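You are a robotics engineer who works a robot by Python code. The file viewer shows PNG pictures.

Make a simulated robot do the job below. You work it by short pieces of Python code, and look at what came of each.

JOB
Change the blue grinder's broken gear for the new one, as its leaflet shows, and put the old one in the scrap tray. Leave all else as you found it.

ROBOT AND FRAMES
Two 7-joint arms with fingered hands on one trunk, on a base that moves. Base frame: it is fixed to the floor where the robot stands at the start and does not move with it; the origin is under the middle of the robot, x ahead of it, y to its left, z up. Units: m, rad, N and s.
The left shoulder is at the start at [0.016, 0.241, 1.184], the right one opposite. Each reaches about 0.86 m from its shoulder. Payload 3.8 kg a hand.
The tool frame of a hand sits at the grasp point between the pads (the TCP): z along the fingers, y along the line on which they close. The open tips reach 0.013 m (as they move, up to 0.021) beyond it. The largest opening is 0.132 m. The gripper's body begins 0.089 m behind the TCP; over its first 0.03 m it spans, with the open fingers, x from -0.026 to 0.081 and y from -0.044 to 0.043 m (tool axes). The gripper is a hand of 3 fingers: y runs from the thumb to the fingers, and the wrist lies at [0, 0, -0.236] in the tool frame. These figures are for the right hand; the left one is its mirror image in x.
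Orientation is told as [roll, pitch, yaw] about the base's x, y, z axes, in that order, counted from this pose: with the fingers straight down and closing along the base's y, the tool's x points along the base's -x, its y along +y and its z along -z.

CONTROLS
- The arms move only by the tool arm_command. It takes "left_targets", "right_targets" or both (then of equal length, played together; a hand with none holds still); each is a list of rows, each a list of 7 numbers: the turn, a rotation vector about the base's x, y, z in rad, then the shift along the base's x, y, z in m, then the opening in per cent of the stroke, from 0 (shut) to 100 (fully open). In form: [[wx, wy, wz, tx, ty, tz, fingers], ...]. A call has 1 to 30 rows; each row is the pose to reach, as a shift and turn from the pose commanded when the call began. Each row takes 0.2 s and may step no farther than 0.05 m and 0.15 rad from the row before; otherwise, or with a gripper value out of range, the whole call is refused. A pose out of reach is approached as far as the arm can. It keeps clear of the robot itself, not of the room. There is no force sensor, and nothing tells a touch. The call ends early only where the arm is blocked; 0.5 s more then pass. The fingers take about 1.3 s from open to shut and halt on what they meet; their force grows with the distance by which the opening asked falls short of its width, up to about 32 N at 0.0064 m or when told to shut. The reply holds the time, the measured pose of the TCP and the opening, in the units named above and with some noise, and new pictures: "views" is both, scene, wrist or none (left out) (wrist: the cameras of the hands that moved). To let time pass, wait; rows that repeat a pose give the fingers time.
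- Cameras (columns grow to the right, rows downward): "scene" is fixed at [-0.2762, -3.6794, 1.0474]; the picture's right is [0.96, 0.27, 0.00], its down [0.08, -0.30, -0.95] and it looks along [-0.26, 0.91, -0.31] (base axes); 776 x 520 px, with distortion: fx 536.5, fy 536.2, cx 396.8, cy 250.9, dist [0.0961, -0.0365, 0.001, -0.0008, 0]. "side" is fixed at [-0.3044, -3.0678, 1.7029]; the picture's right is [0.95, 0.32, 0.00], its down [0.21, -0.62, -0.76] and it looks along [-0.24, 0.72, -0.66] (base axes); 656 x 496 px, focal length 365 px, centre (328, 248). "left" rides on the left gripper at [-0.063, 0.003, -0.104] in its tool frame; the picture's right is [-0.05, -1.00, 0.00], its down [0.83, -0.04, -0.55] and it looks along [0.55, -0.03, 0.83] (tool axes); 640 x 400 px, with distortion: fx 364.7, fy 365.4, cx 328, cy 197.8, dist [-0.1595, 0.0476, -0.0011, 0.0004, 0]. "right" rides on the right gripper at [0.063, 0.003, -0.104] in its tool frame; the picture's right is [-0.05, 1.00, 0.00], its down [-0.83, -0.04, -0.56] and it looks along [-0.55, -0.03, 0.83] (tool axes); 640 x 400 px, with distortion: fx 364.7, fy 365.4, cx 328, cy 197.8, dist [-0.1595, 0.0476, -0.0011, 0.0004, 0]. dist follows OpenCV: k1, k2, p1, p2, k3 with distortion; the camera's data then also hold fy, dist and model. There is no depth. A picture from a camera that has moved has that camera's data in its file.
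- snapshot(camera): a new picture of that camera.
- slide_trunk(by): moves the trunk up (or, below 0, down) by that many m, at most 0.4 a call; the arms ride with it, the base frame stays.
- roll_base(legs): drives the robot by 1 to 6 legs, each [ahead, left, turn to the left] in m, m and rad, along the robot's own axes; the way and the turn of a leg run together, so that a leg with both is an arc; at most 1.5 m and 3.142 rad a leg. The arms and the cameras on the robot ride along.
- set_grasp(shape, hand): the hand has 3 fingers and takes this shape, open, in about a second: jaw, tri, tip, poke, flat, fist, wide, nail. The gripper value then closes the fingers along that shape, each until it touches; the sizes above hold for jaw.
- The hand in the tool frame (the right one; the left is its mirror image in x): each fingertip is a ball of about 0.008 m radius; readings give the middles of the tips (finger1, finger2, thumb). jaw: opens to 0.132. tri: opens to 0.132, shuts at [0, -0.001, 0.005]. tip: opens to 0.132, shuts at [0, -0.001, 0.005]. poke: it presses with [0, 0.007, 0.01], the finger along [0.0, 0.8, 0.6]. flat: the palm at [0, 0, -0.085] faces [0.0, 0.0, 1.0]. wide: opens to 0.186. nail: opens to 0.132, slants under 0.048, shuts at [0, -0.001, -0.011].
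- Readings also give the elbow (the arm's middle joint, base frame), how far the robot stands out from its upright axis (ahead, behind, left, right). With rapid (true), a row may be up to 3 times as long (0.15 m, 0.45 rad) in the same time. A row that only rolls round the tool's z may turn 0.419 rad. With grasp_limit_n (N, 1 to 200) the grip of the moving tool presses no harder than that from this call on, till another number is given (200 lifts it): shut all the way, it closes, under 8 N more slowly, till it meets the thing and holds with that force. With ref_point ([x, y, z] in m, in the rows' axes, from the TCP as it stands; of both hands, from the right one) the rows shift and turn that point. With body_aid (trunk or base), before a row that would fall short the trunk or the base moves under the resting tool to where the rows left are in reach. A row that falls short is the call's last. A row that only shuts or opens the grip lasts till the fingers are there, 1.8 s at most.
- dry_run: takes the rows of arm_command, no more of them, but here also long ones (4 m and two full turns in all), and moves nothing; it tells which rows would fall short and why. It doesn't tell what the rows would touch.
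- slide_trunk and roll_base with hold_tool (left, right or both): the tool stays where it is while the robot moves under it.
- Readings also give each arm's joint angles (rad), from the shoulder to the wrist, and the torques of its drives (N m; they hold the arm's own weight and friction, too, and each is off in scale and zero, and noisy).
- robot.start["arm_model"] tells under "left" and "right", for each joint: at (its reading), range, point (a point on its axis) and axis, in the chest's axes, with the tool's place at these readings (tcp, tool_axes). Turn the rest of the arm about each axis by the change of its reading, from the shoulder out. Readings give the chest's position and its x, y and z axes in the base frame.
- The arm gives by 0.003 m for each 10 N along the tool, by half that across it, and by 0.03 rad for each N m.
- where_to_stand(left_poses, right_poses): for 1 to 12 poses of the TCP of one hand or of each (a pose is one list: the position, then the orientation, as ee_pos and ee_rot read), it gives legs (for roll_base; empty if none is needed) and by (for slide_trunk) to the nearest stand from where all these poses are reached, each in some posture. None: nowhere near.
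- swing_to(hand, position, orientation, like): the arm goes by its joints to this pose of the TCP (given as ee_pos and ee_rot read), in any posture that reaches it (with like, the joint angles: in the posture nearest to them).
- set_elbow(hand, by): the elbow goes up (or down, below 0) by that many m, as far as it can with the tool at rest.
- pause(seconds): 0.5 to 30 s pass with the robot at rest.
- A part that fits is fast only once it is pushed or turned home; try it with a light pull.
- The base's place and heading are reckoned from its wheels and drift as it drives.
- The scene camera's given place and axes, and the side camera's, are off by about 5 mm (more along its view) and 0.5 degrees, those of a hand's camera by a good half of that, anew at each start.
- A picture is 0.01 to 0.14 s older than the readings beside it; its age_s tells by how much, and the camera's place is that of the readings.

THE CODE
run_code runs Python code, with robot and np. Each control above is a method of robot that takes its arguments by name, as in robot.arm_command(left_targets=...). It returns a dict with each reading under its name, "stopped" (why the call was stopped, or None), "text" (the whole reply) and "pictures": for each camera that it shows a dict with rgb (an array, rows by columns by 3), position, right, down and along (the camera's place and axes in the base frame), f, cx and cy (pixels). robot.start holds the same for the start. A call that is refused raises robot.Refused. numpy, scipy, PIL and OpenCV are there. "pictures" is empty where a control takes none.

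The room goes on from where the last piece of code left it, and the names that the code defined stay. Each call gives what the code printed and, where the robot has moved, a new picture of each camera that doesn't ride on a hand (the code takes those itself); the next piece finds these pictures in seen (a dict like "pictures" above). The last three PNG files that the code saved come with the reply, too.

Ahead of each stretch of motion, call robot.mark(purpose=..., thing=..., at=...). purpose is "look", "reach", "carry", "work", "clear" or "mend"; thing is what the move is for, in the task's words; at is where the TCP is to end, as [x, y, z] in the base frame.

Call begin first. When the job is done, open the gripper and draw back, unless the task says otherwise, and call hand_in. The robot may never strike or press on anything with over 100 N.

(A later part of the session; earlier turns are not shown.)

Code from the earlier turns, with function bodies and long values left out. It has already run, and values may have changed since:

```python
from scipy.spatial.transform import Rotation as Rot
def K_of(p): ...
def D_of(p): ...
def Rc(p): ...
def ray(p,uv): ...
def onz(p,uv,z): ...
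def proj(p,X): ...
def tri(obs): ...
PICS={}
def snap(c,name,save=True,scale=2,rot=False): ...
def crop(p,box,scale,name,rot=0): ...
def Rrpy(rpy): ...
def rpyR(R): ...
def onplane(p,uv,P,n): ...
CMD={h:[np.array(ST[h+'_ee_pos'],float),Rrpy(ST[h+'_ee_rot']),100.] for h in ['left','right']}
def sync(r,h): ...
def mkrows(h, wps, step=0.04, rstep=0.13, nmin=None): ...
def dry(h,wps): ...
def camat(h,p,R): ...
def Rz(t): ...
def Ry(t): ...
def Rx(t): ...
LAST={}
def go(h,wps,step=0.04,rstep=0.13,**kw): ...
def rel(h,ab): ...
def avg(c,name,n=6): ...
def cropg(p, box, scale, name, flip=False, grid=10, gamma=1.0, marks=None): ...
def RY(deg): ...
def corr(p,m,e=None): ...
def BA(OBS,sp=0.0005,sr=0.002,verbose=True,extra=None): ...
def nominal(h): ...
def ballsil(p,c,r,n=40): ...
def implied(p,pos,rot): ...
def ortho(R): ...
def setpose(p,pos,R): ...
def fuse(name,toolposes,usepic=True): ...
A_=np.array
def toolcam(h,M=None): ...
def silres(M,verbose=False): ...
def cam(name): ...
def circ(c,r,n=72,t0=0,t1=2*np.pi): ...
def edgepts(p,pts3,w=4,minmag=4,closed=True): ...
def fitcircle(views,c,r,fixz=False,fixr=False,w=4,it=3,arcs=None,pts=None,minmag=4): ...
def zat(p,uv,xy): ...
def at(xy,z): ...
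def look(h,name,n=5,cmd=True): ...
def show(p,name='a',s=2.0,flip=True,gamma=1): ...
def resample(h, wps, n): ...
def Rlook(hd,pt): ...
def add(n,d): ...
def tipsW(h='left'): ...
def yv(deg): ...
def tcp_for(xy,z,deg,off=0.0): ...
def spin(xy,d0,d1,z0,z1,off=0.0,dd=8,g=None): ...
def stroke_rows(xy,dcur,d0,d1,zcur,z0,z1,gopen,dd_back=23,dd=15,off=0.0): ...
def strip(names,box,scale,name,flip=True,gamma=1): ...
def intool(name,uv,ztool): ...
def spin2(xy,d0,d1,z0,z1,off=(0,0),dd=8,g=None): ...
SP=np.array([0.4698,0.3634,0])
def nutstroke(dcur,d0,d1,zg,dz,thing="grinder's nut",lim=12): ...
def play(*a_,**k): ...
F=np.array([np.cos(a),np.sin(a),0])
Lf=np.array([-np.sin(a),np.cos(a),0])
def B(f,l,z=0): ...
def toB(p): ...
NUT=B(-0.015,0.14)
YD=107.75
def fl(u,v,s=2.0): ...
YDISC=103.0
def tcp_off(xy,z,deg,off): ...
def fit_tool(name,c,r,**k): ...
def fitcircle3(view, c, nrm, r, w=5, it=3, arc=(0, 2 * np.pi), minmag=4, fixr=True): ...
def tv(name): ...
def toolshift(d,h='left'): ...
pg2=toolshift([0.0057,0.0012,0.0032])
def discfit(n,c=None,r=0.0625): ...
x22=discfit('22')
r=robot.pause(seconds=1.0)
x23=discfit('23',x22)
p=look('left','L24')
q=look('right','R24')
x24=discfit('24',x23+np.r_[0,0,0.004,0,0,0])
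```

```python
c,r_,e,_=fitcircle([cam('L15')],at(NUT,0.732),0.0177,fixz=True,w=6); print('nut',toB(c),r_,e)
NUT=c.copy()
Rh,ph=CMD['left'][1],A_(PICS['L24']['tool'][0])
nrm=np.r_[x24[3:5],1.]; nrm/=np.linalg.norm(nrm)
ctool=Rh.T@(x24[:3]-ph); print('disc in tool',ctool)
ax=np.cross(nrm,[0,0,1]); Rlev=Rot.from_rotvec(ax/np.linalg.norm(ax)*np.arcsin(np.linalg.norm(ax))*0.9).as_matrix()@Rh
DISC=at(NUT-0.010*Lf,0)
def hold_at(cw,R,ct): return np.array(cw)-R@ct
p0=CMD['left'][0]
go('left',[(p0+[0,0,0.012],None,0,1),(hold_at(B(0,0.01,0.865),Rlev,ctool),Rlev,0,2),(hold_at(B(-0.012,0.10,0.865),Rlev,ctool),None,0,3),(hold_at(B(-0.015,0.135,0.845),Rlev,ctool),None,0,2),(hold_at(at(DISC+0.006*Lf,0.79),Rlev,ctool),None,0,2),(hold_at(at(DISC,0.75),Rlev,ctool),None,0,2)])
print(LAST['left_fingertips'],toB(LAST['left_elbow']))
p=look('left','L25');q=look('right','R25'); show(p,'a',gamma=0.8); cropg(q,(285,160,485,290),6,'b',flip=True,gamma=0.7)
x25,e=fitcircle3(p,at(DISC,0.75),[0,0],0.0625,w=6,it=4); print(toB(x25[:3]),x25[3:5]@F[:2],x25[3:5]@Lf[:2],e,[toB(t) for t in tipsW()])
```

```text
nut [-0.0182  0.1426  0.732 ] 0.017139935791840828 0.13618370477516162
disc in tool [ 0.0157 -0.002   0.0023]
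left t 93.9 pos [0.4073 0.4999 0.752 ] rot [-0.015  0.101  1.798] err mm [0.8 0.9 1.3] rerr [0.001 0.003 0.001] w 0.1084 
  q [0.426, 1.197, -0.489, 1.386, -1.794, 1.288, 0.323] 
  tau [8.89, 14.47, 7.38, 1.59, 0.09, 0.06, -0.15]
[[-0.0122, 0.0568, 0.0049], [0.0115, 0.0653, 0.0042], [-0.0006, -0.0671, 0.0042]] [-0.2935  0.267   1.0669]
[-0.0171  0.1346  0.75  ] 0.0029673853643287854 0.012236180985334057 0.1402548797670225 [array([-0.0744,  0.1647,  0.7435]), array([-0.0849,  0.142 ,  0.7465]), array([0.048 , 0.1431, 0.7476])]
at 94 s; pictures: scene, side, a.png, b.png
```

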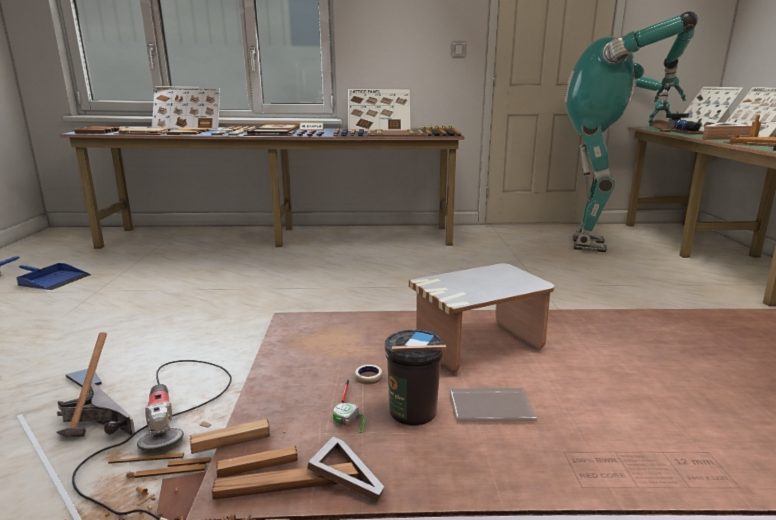

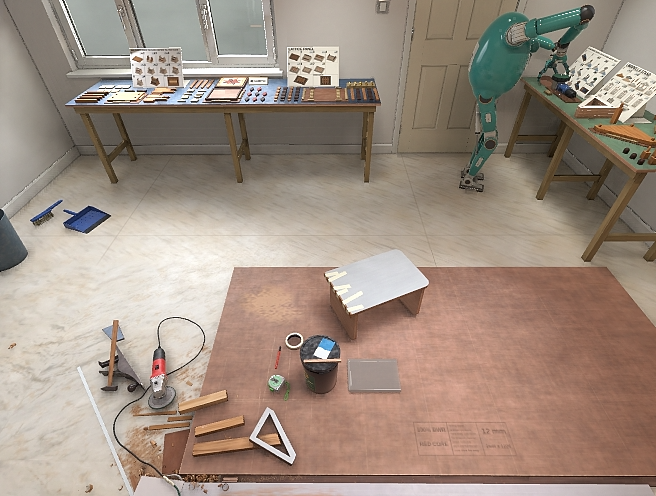

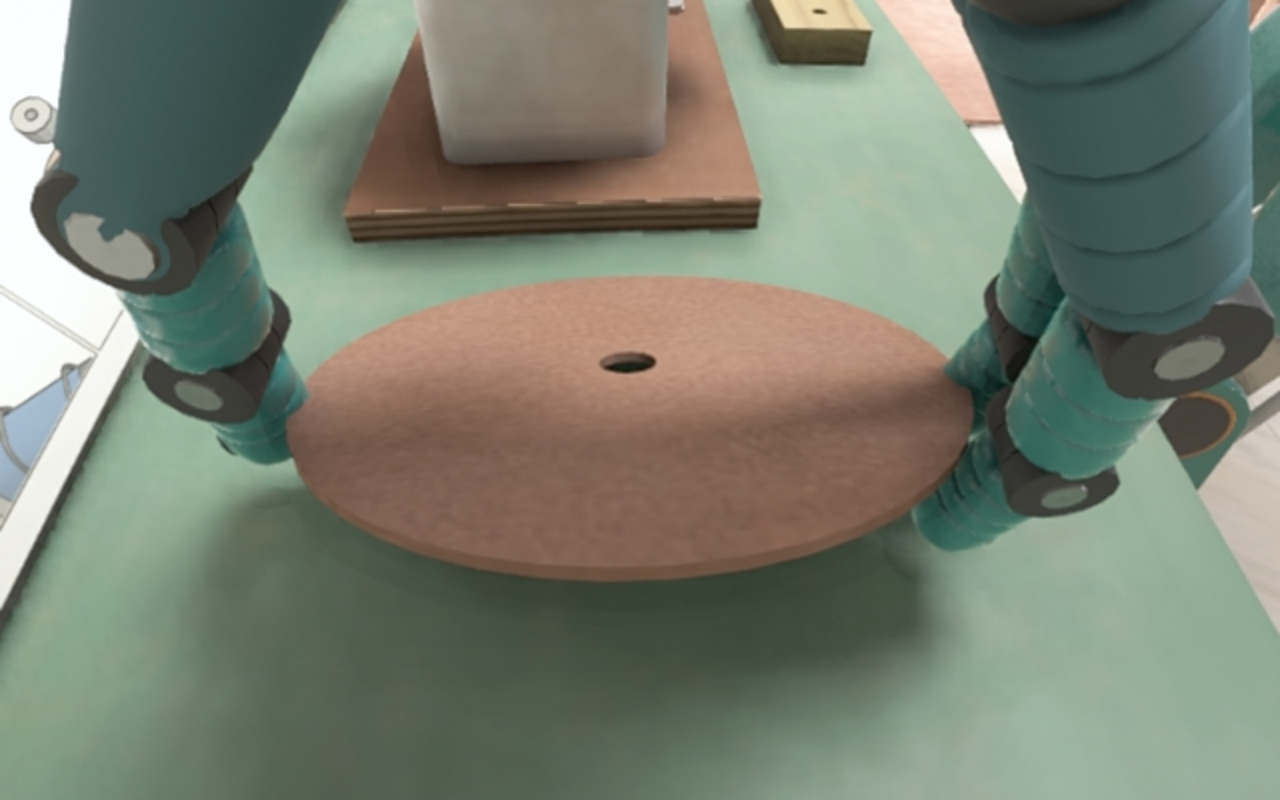

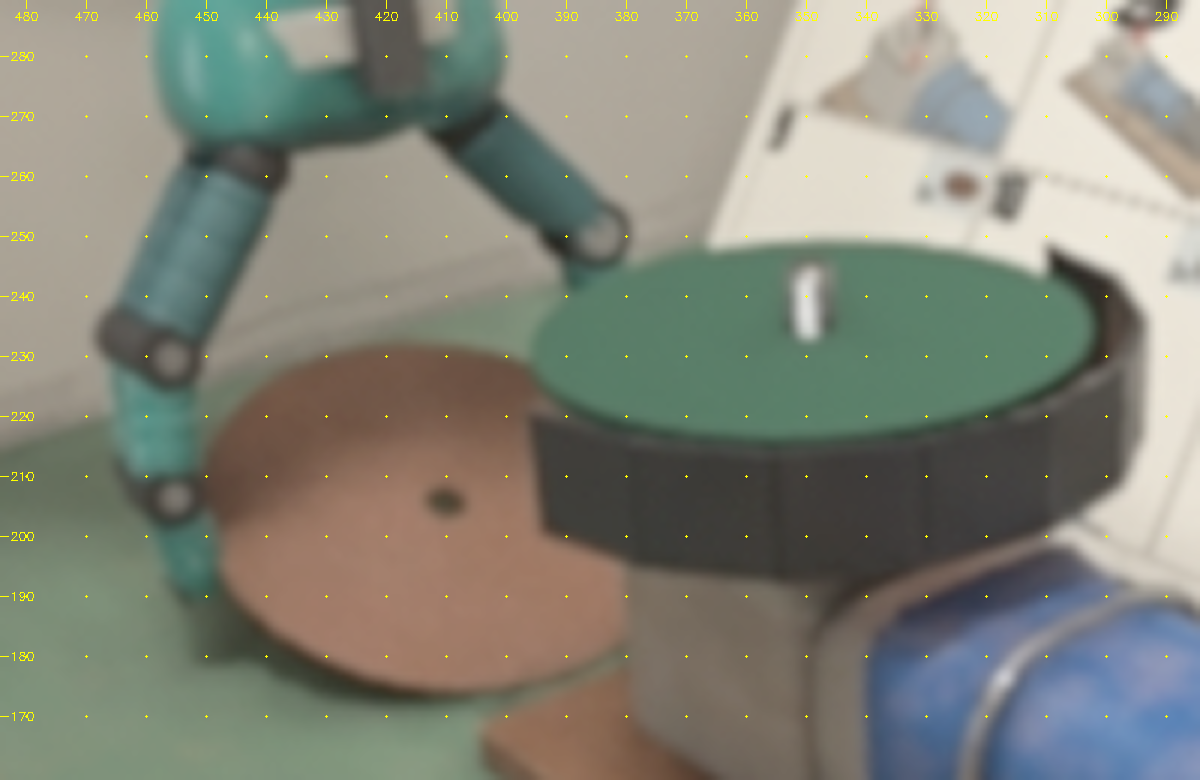

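```python
n0=-0.55*Lf
x25,e=fitcircle3([p,q],B(-0.017,0.133,0.75),n0[:2],0.0625,w=8,it=5); print(toB(x25[:3]),x25[3:5]@F[:2],x25[3:5]@Lf[:2],e)
print('hole',toB(tri([(p,fl(628,362)),(q,(410.2,205.8))])[0]),tri([(p,fl(628,362)),(q,(410.2,205.8))])[1])
def circ3(x,n=72):
    nn=np.r_[x[3:5],1.]; nn/=np.linalg.norm(nn); ax=np.cross([0,0,1],nn); s=np.linalg.norm(ax)
    R=Rot.from_rotvec(ax/max(s,1e-9)*np.arcsin(s)).as_matrix(); return circ([0,0,0],x[5],n)@R.T+x[:3]
C3=circ3(x25); print('low',toB(C3[np.argmin(C3[:,2])]))
cropg(p,(110,80,530,300),3,'a',flip=True,marks=[proj(p,C3)]); cropg(q,(365,160,485,250),8,'b',flip=True,marks=[proj(q,C3)])
```

```text
[-0.0197  0.134   0.7496] -0.003731034500830101 -0.4606621658246236 0.40941224153608763
hole [-0.0189  0.1332  0.7496] [array([-0.8, -0.3]), array([-0.2,  0.1])]
low [-0.0227  0.0773  0.7235]
at 94 s; pictures: a.png, b.png
```

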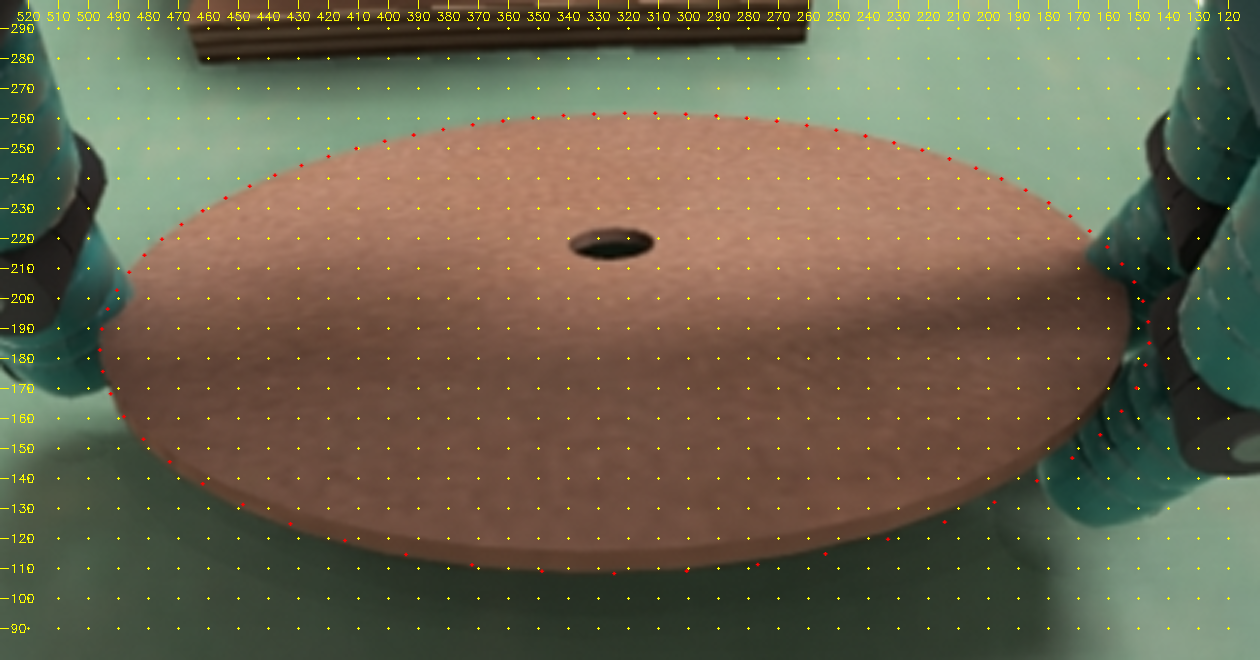

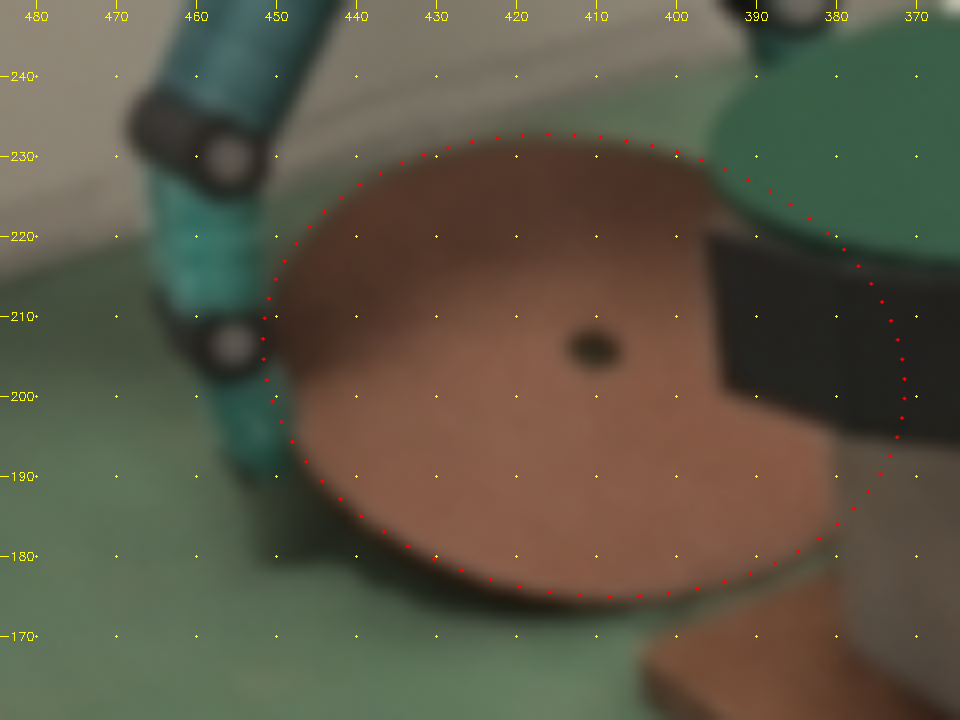

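```python
p0=CMD['left'][0]
go('left',[(p0+[0,0,-0.014],None,0,3)],quiet=True)
robot.mark(purpose='clear',thing="grinder's disc",at=list(p0+[0,0,0.04]))
go('left',[(None,None,100,1)],quiet=True)
robot.mark(purpose='reach',thing="grinder's backing pad",at=list(B(0,0.014,0.828)))
go('left',[(p0+[0,0,0.02],None,100,1),(B(-0.005,0.125,0.822),RY(YDISC),100,2)])
p=look('left','L26');q=look('right','R26'); show(p,'a',gamma=0.8); cropg(q,(365,160,485,250),8,'b',flip=True)
```

```text
left t 97.1 pos [0.4264 0.4838 0.8227] rot [0.  0.  1.8] err mm [-0.5  2.9  0.7] rerr [ 0.    -0.     0.002] w 0.1312 
  q [0.572, 1.253, -0.524, 1.501, -1.829, 1.471, 0.48] 
  tau [9.11, 13.76, 8.45, 1.21, 0.16, -0.05, -0.24]
at 97 s; pictures: scene, side, a.png, b.png
```

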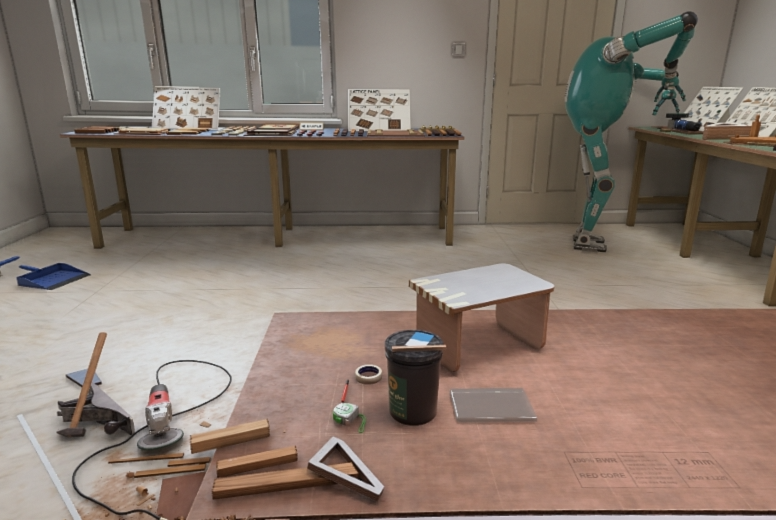

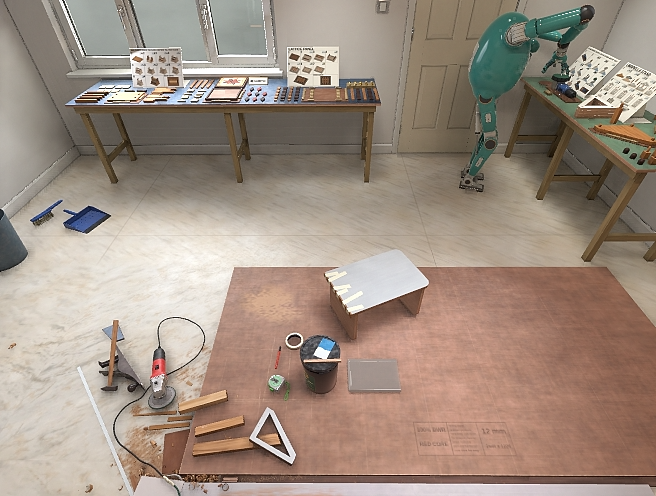

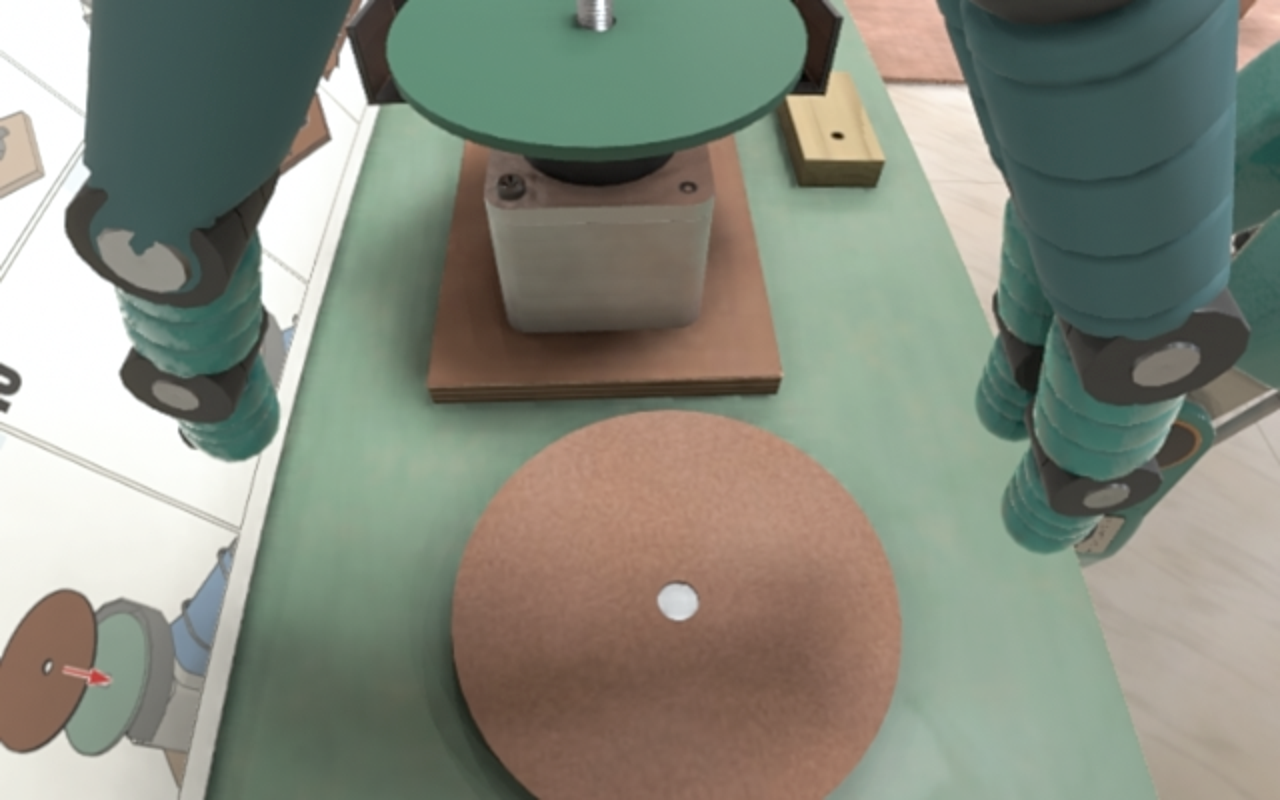

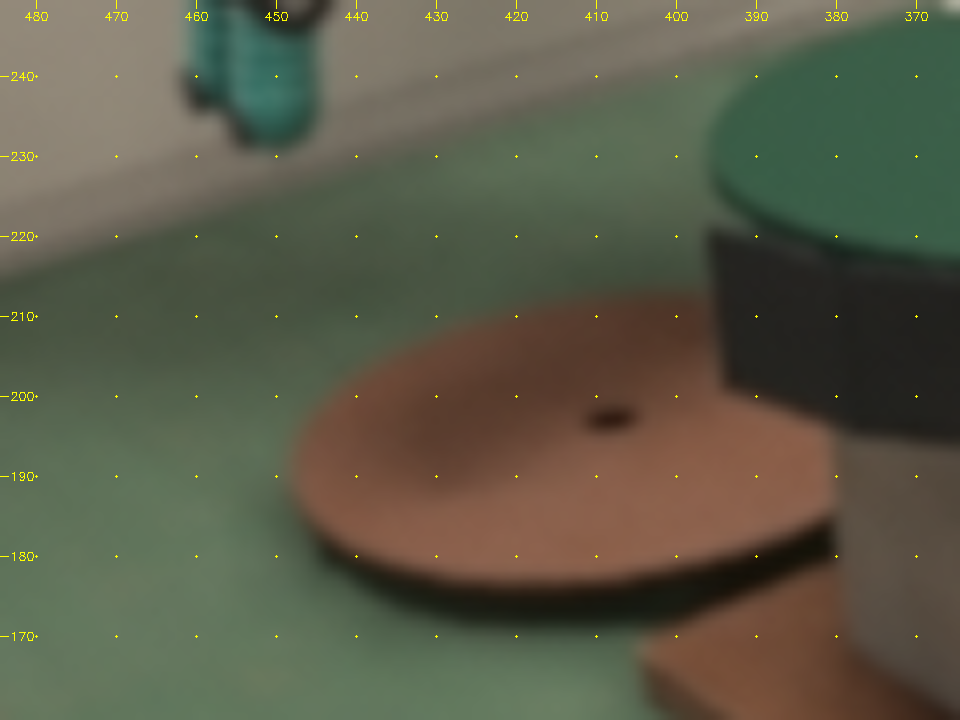

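```python
x26,e=fitcircle3([p,q],B(-0.019,0.133,0.7336),[0,0],0.0625,w=6,it=4); print(toB(x26[:3]),x26[3:5]@F[:2],x26[3:5]@Lf[:2],e)
DISC=x26[:3].copy()
print(fitcircle([q],at(SP,0.827),0.059,fixz=True,w=2.5)[:3]); print(fitcircle([p],at(SP,0.827),0.059,fixz=True,w=3)[:3])
cropg(p,(220,290,460,400),6,'a',flip=True,gamma=0.7,marks=[proj(p,circ(at(SP,0.8268),0.0585)),proj(p,circ(at(SP,0.8228),0.0585))])
```

```text
[-0.0193  0.1298  0.7346] -0.007206160427660208 -0.004464106877676584 0.1940229654659384
(array([0.4702, 0.3654, 0.827 ]), np.float64(0.05744184025098166), np.float64(0.44656328507942933))
(array([0.4681, 0.3662, 0.827 ]), np.float64(0.05778593050767252), np.float64(0.3334559320921082))
at 97 s; pictures: a.png
```

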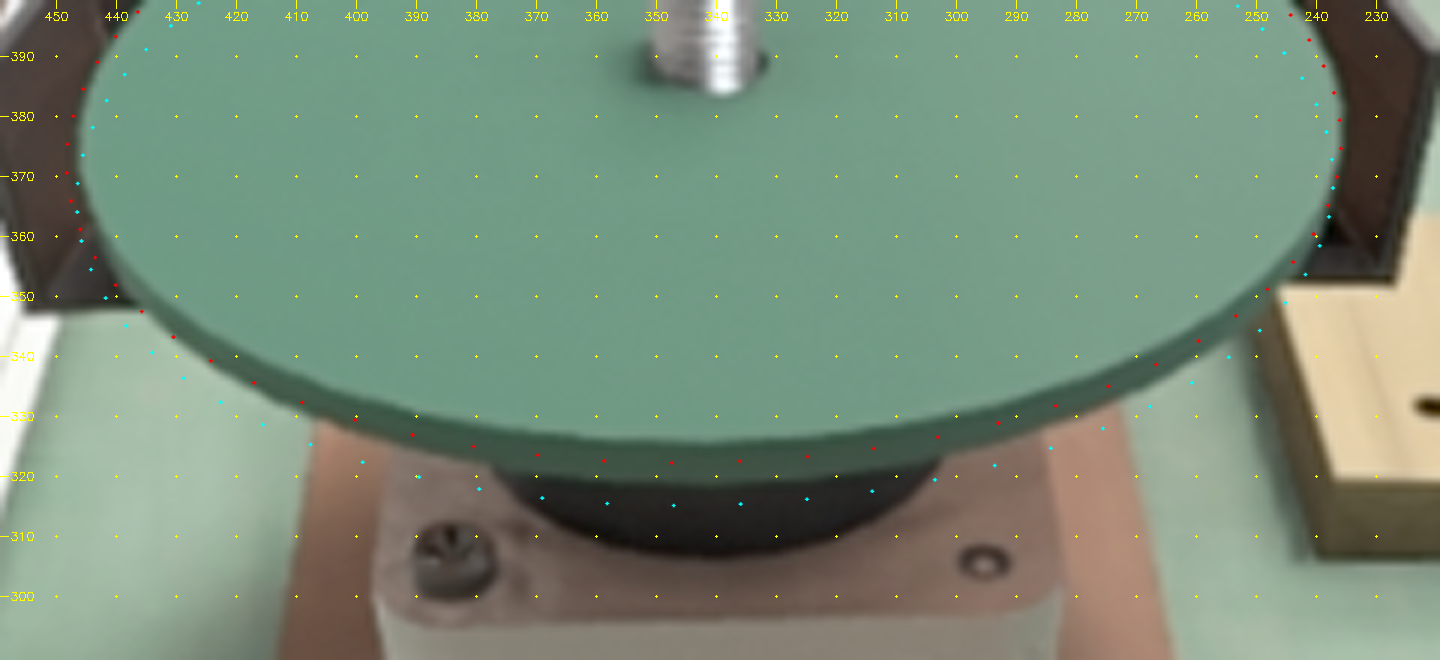

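```python
RP=RY(YDISC)@Ry(-0.15)
pg3=B(-0.0012,0.014,0.8277)
robot.mark(purpose='reach',thing="grinder's backing pad",at=list(pg3))
go('left',[(B(0.003,0.065,0.8277),RP,100,2),(B(0,0.025,0.8277),None,100,2),(pg3,None,100,1)],quiet=True)
go('left',[(None,None,0,1)],grasp_limit_n=7)
print(LAST['left_fingertips'],[toB(t) for t in tipsW()])
p=look('left','L27'); show(p,'a',gamma=0.8); cropg(p,(280,170,360,260),8,'b',flip=True)
x27,e=fitcircle3(p,at(SP,0.8266),[0,0],0.0575,w=5,it=4); print(toB(x27[:3]),x27[3:5],e)
```

```text
left t 100.0 pos [0.4645 0.3769 0.8266] rot [ 0.    -0.153  1.801] err mm [ 0.1  0.5 -1.1] rerr [0.003 0.001 0.003] w 0.1069 
  q [0.824, 1.026, -0.707, 1.562, -2.04, 1.681, 0.787] 
  tau [12.09, 10.98, 8.24, 2.51, -0.09, 0.02, -0.21]
[[-0.0114, 0.0563, 0.005], [0.012, 0.0618, 0.0052], [-0.0004, -0.0675, 0.0038]] [array([-0.0563,  0.0306,  0.8245]), array([-0.0637,  0.0081,  0.8208]), array([0.0661, 0.0094, 0.824 ])]
[-0.0001 -0.0001  0.8275] [0.0058 0.0052] 0.06151294621915826
at 100 s; pictures: scene, side, a.png, b.png
```

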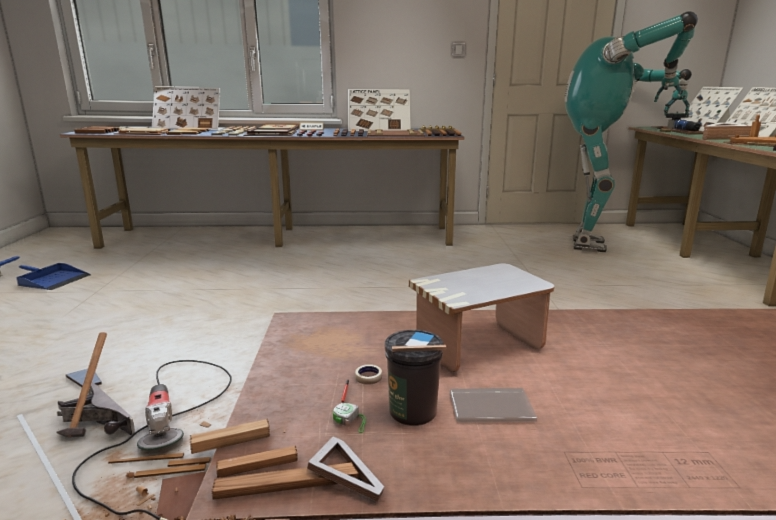

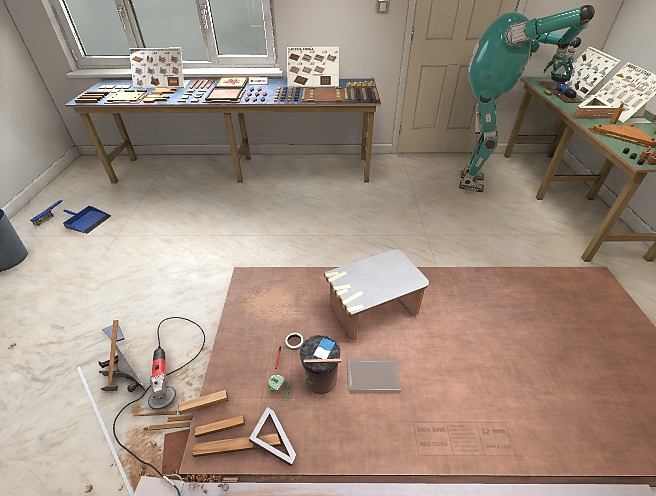

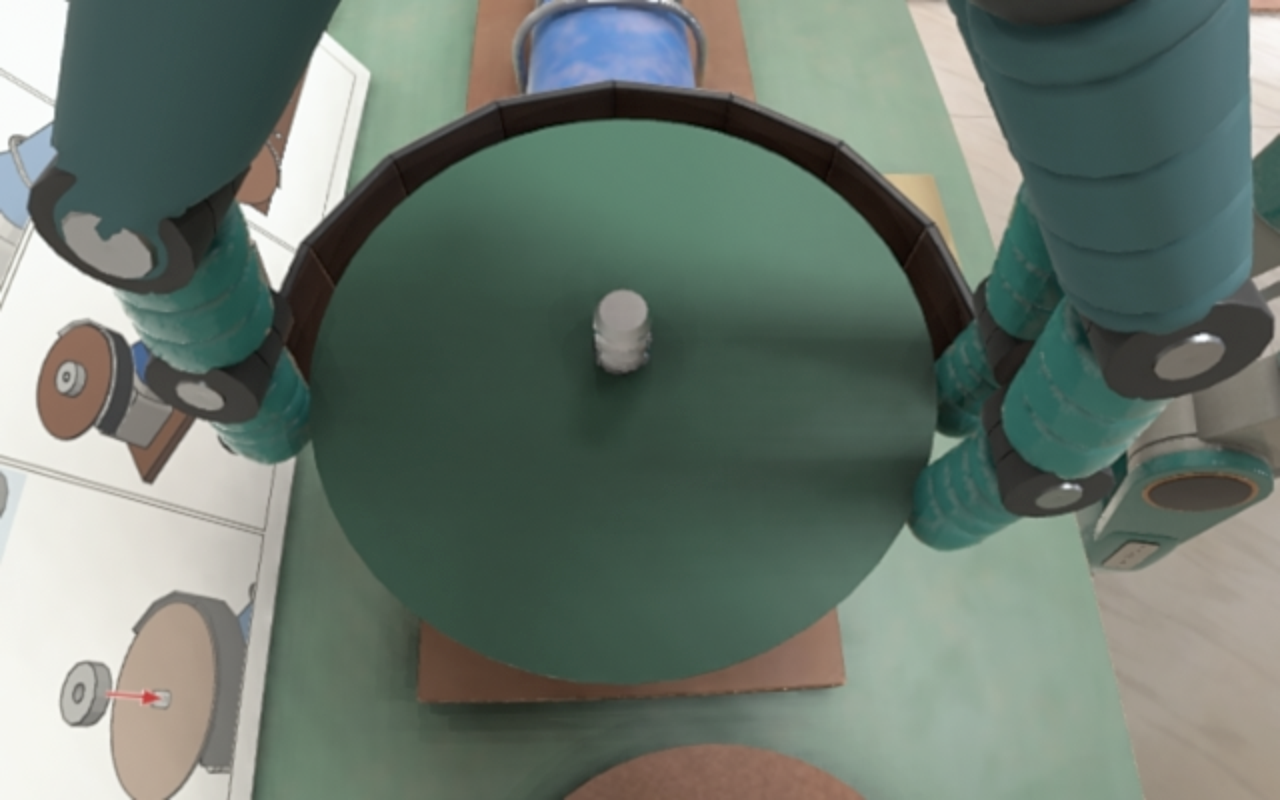

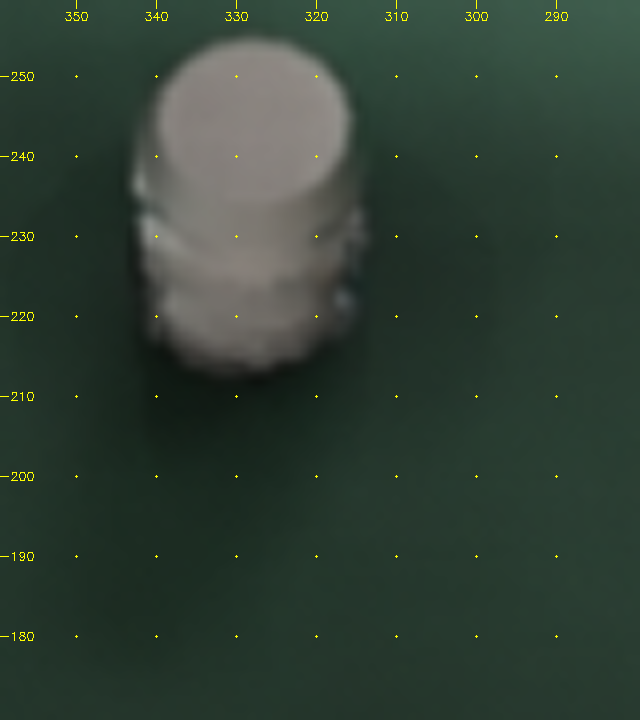

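```python
robot.mark(purpose='carry',thing="grinder's backing pad",at=list(B(-0.018,0.17,0.742)))
go('left',[(pg3,None,0,2),(pg3+[0,0,0.008],None,0,2)])
print(LAST['left_fingertips'])
p=look('left','L28');q=look('right','R28'); x28=discfit('28',np.r_[at(SP,0.833),0.01,-0.03],0.0575); cropg(q,(285,205,415,300),8,'b',flip=True,gamma=0.7);cropg(p,(280,170,360,260),8,'a',flip=True,gamma=0.6)
print(fitcircle3(tv('L28'),[0.015,-0.002,0.002],[0.1,0],0.0575,w=8,it=4),fitcircle3(tv('L27'),[0.015,-0.002,0.0],[0.15,0],0.0575,w=8,it=4))
```

```text
left t 101.3 pos [0.4644 0.3773 0.8351] rot [ 0.    -0.152  1.801] err mm [ 0.   0.9 -0.6] rerr [0.002 0.    0.003] w 0.1028 
  q [0.829, 1.038, -0.7, 1.574, -2.026, 1.695, 0.791] 
  tau [12.73, 11.08, 8.39, 2.41, -0.06, 0.21, -0.18]
[[-0.0112, 0.0546, 0.0049], [0.0122, 0.06, 0.0061], [-0.0007, -0.0644, 0.0046]]
28 c [-0.0007 -0.0007  0.836 ] normal f,l [ 0.0074 -0.0367] res 0.16
(array([ 0.0145, -0.0018, -0.0023,  0.1259,  0.0047,  0.0575]), np.float64(0.08698481248606629)) (array([ 0.0139, -0.0024, -0.0027,  0.1552,  0.0073,  0.0575]), np.float64(0.05429787449200141))
at 101 s; pictures: scene, side, b.png, a.png
```

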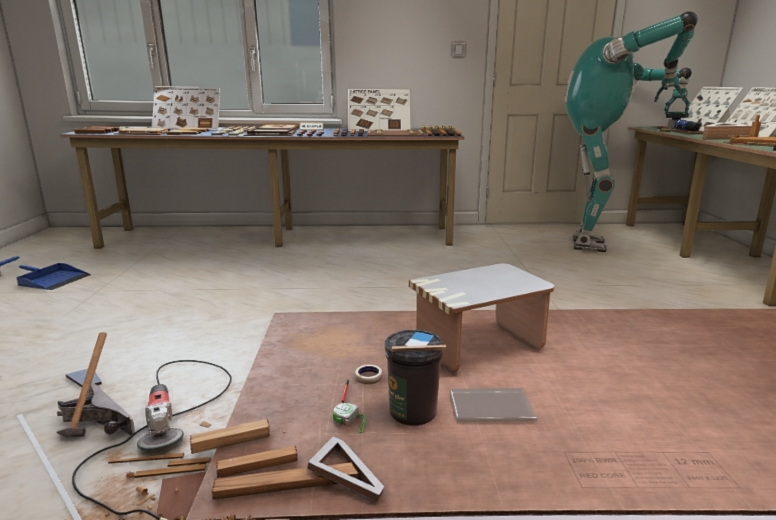

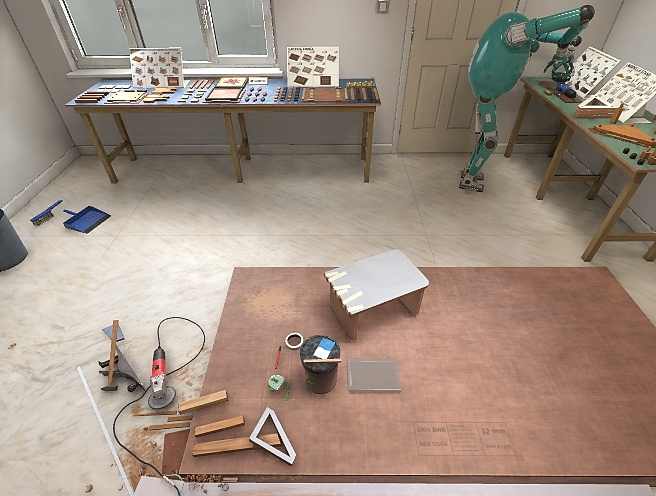

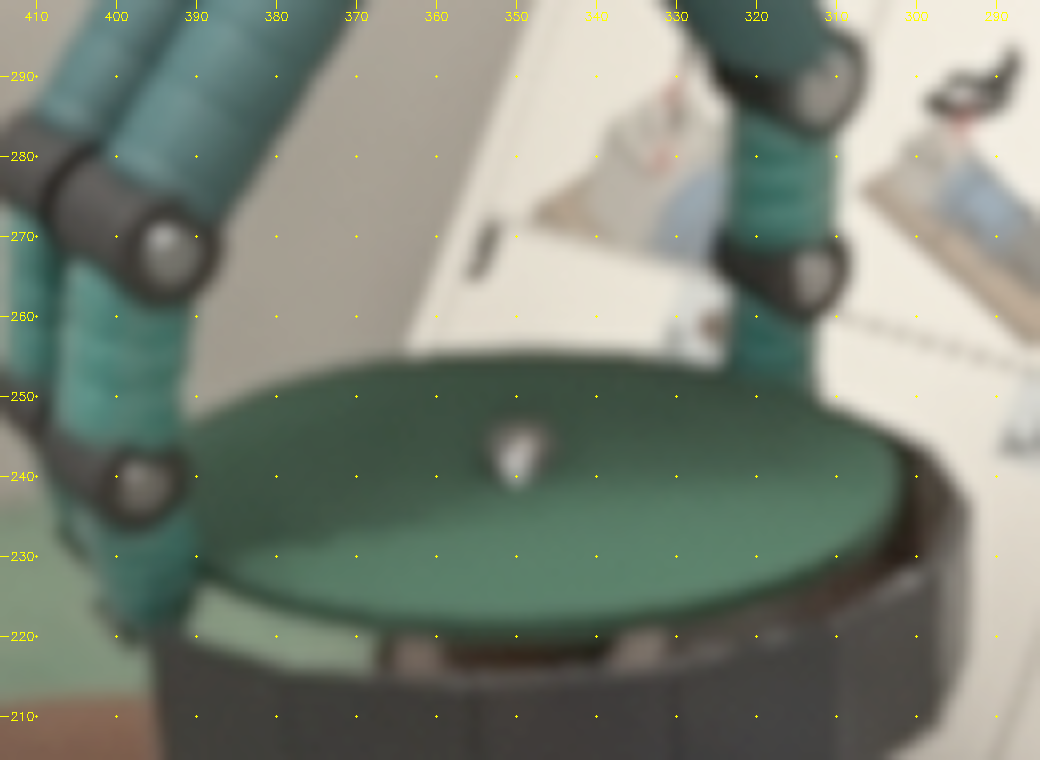

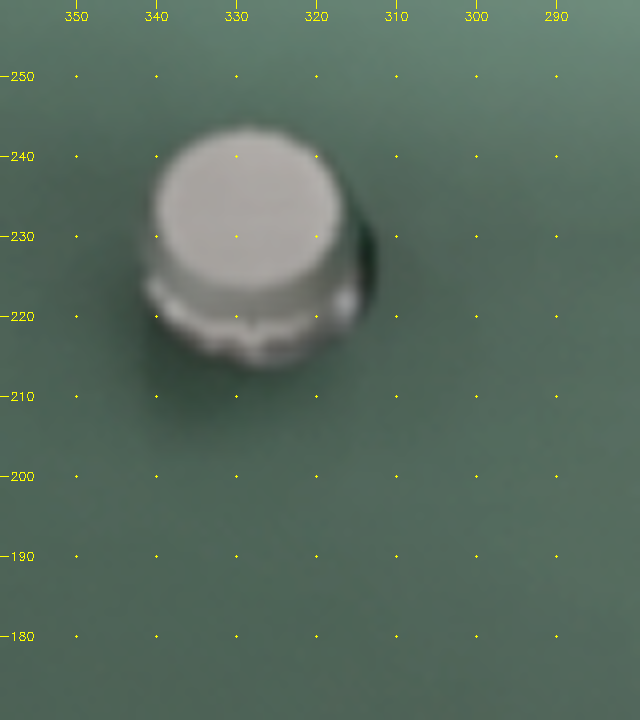

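```python
ctool=np.array([0.0145,-0.0018,-0.0023])
PAD=at(NUT+0.016*Lf,0)
RP2=RY(YDISC)@Ry(-0.125)
p0=toolshift([0,-0.0004,0])
go('left',[(p0+[0,0,0.008],None,0,2),(p0+[0,0,0.022],None,0,1),(hold_at(B(0,0.015,0.865),RP2,ctool),RP2,0,1),(hold_at(B(-0.012,0.11,0.865),RP2,ctool),None,0,3),(hold_at(B(-0.017,0.15,0.845),RP2,ctool),None,0,2),(hold_at(at(PAD,0.795),RP2,ctool),None,0,2),(hold_at(at(PAD,0.765),RP2,ctool),None,0,2)])
print(LAST['left_fingertips'],toB(LAST['left_elbow']))
p=look('left','L29');q=look('right','R29'); show(p,'a',gamma=0.8); cropg(q,(365,160,485,250),8,'b',flip=True)
x29,e=fitcircle3(p,at(PAD,0.765),[0,0],0.0575,w=8,it=4); print(toB(x29[:3]),x29[3:5]@F[:2],x29[3:5]@Lf[:2],e)
```

```text
left t 104.2 pos [0.3966 0.5225 0.7661] rot [-0.003 -0.123  1.799] err mm [-2.5 -0.3  1.6] rerr [-0.001 -0.003  0.001] w 0.1027 
  q [0.489, 1.236, -0.59, 1.47, -1.969, 1.379, 0.482] 
  tau [8.72, 14.86, 8.11, 2.0, -0.14, 0.06, -0.15]
[[-0.0112, 0.0546, 0.0049], [0.0122, 0.06, 0.0061], [0.0004, -0.0639, 0.0039]] [-0.284   0.2668  1.081 ]
[-0.0199  0.1586  0.7661] 0.0013641973759984346 -0.009864804246633142 0.046368366604793154
at 104 s; pictures: scene, side, a.png, b.png
```

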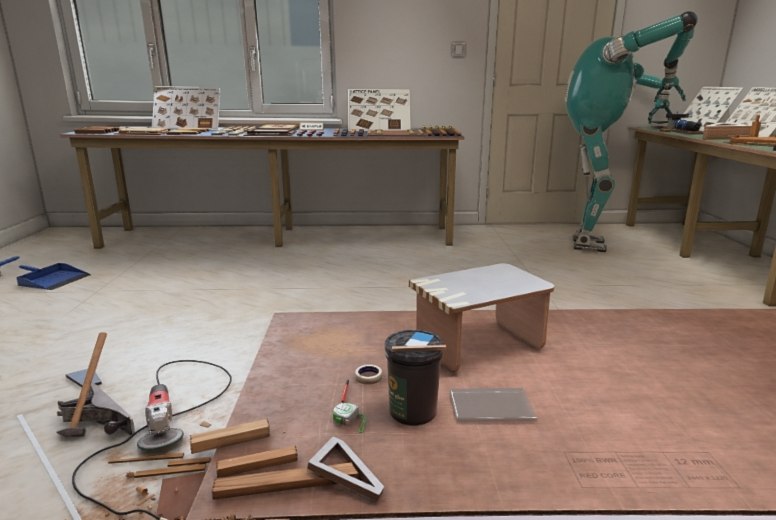

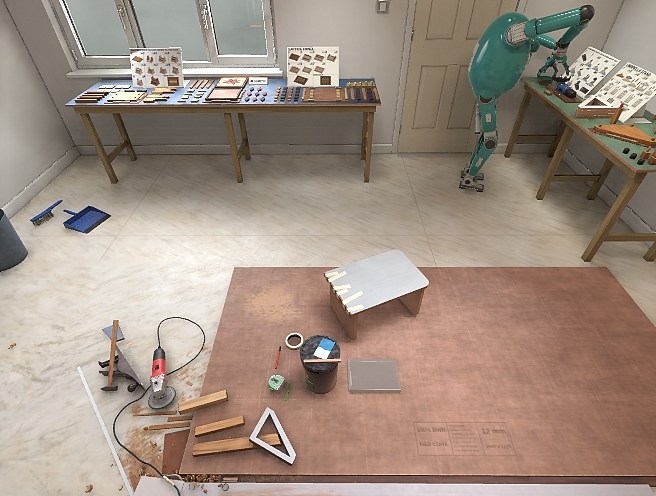

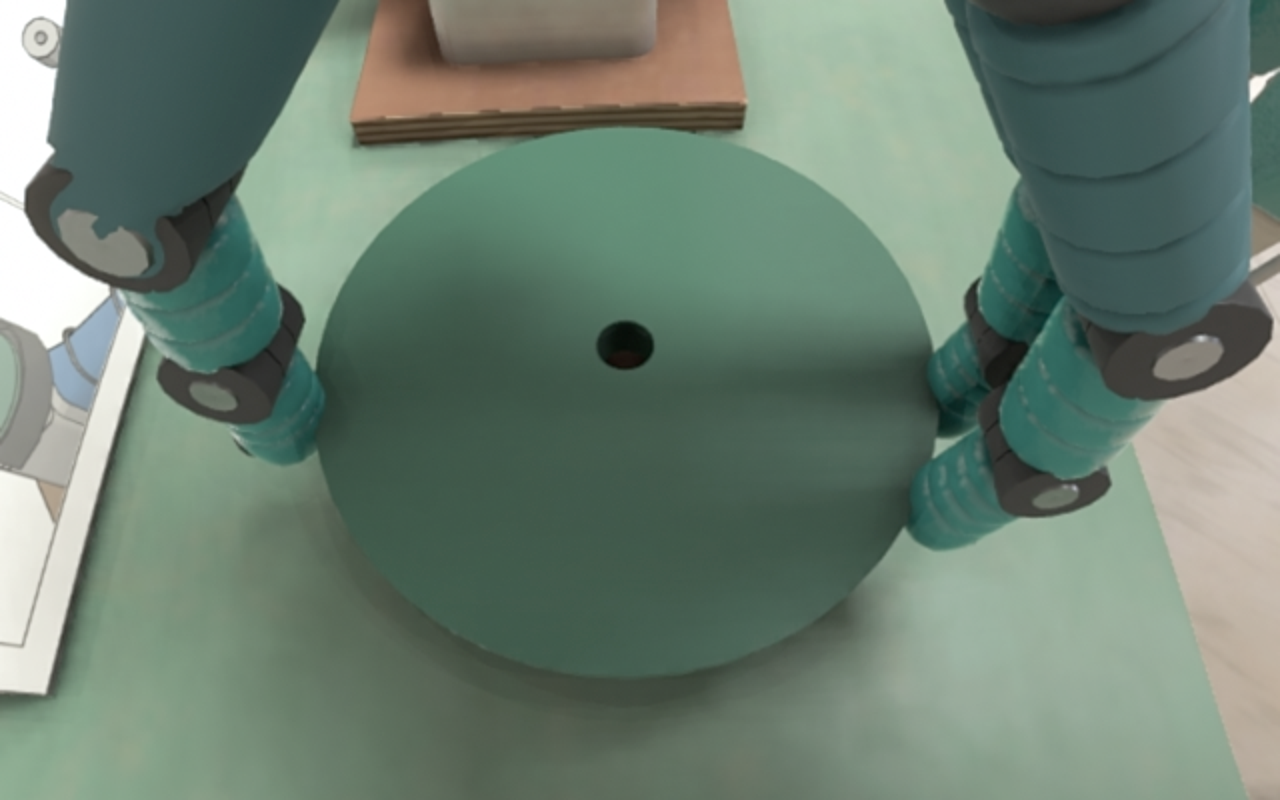

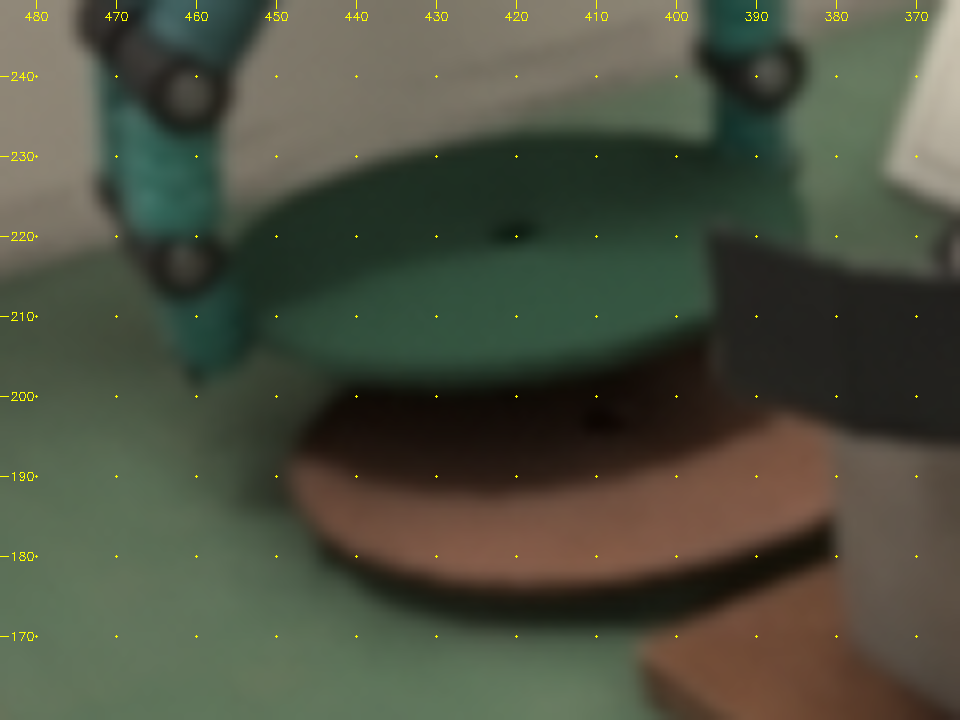

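```python
p0=CMD['left'][0]
go('left',[(p0+[0,0,-0.02],None,0,1),(p0+[0,0,-0.027],None,0,2)],quiet=True)
PADPOSE=(CMD['left'][0].copy(),CMD['left'][1].copy())
robot.mark(purpose='clear',thing="grinder's backing pad",at=list(p0+[0,0,0.02]))
go('left',[(None,None,100,1)],quiet=True)
robot.mark(purpose='reach',thing="grinder's spacer",at=list(B(0,0,0.825)))
go('left',[(p0+[0,0,0.005],None,100,1),(B(-0.012,0.15,0.83),RY(YD),85,2),(B(-0.005,0.085,0.875),RY(YD),60,2)])
p=look('left','L30');q=look('right','R30'); show(p,'a',gamma=0.7); cropg(q,(285,165,465,265),7,'b',flip=True,gamma=0.7)
```

```text
left t 107.9 pos [0.4395 0.4422 0.8729] rot [0.001 0.    1.884] err mm [ 0.4 -0.6 -2.1] rerr [-0.     0.001  0.003] w 0.0844 
  q [0.67, 1.239, -0.501, 1.599, -1.82, 1.613, 0.688] 
  tau [10.61, 12.64, 8.03, 1.73, 0.08, -0.06, -0.16]
at 108 s; pictures: scene, side, a.png, b.png
```

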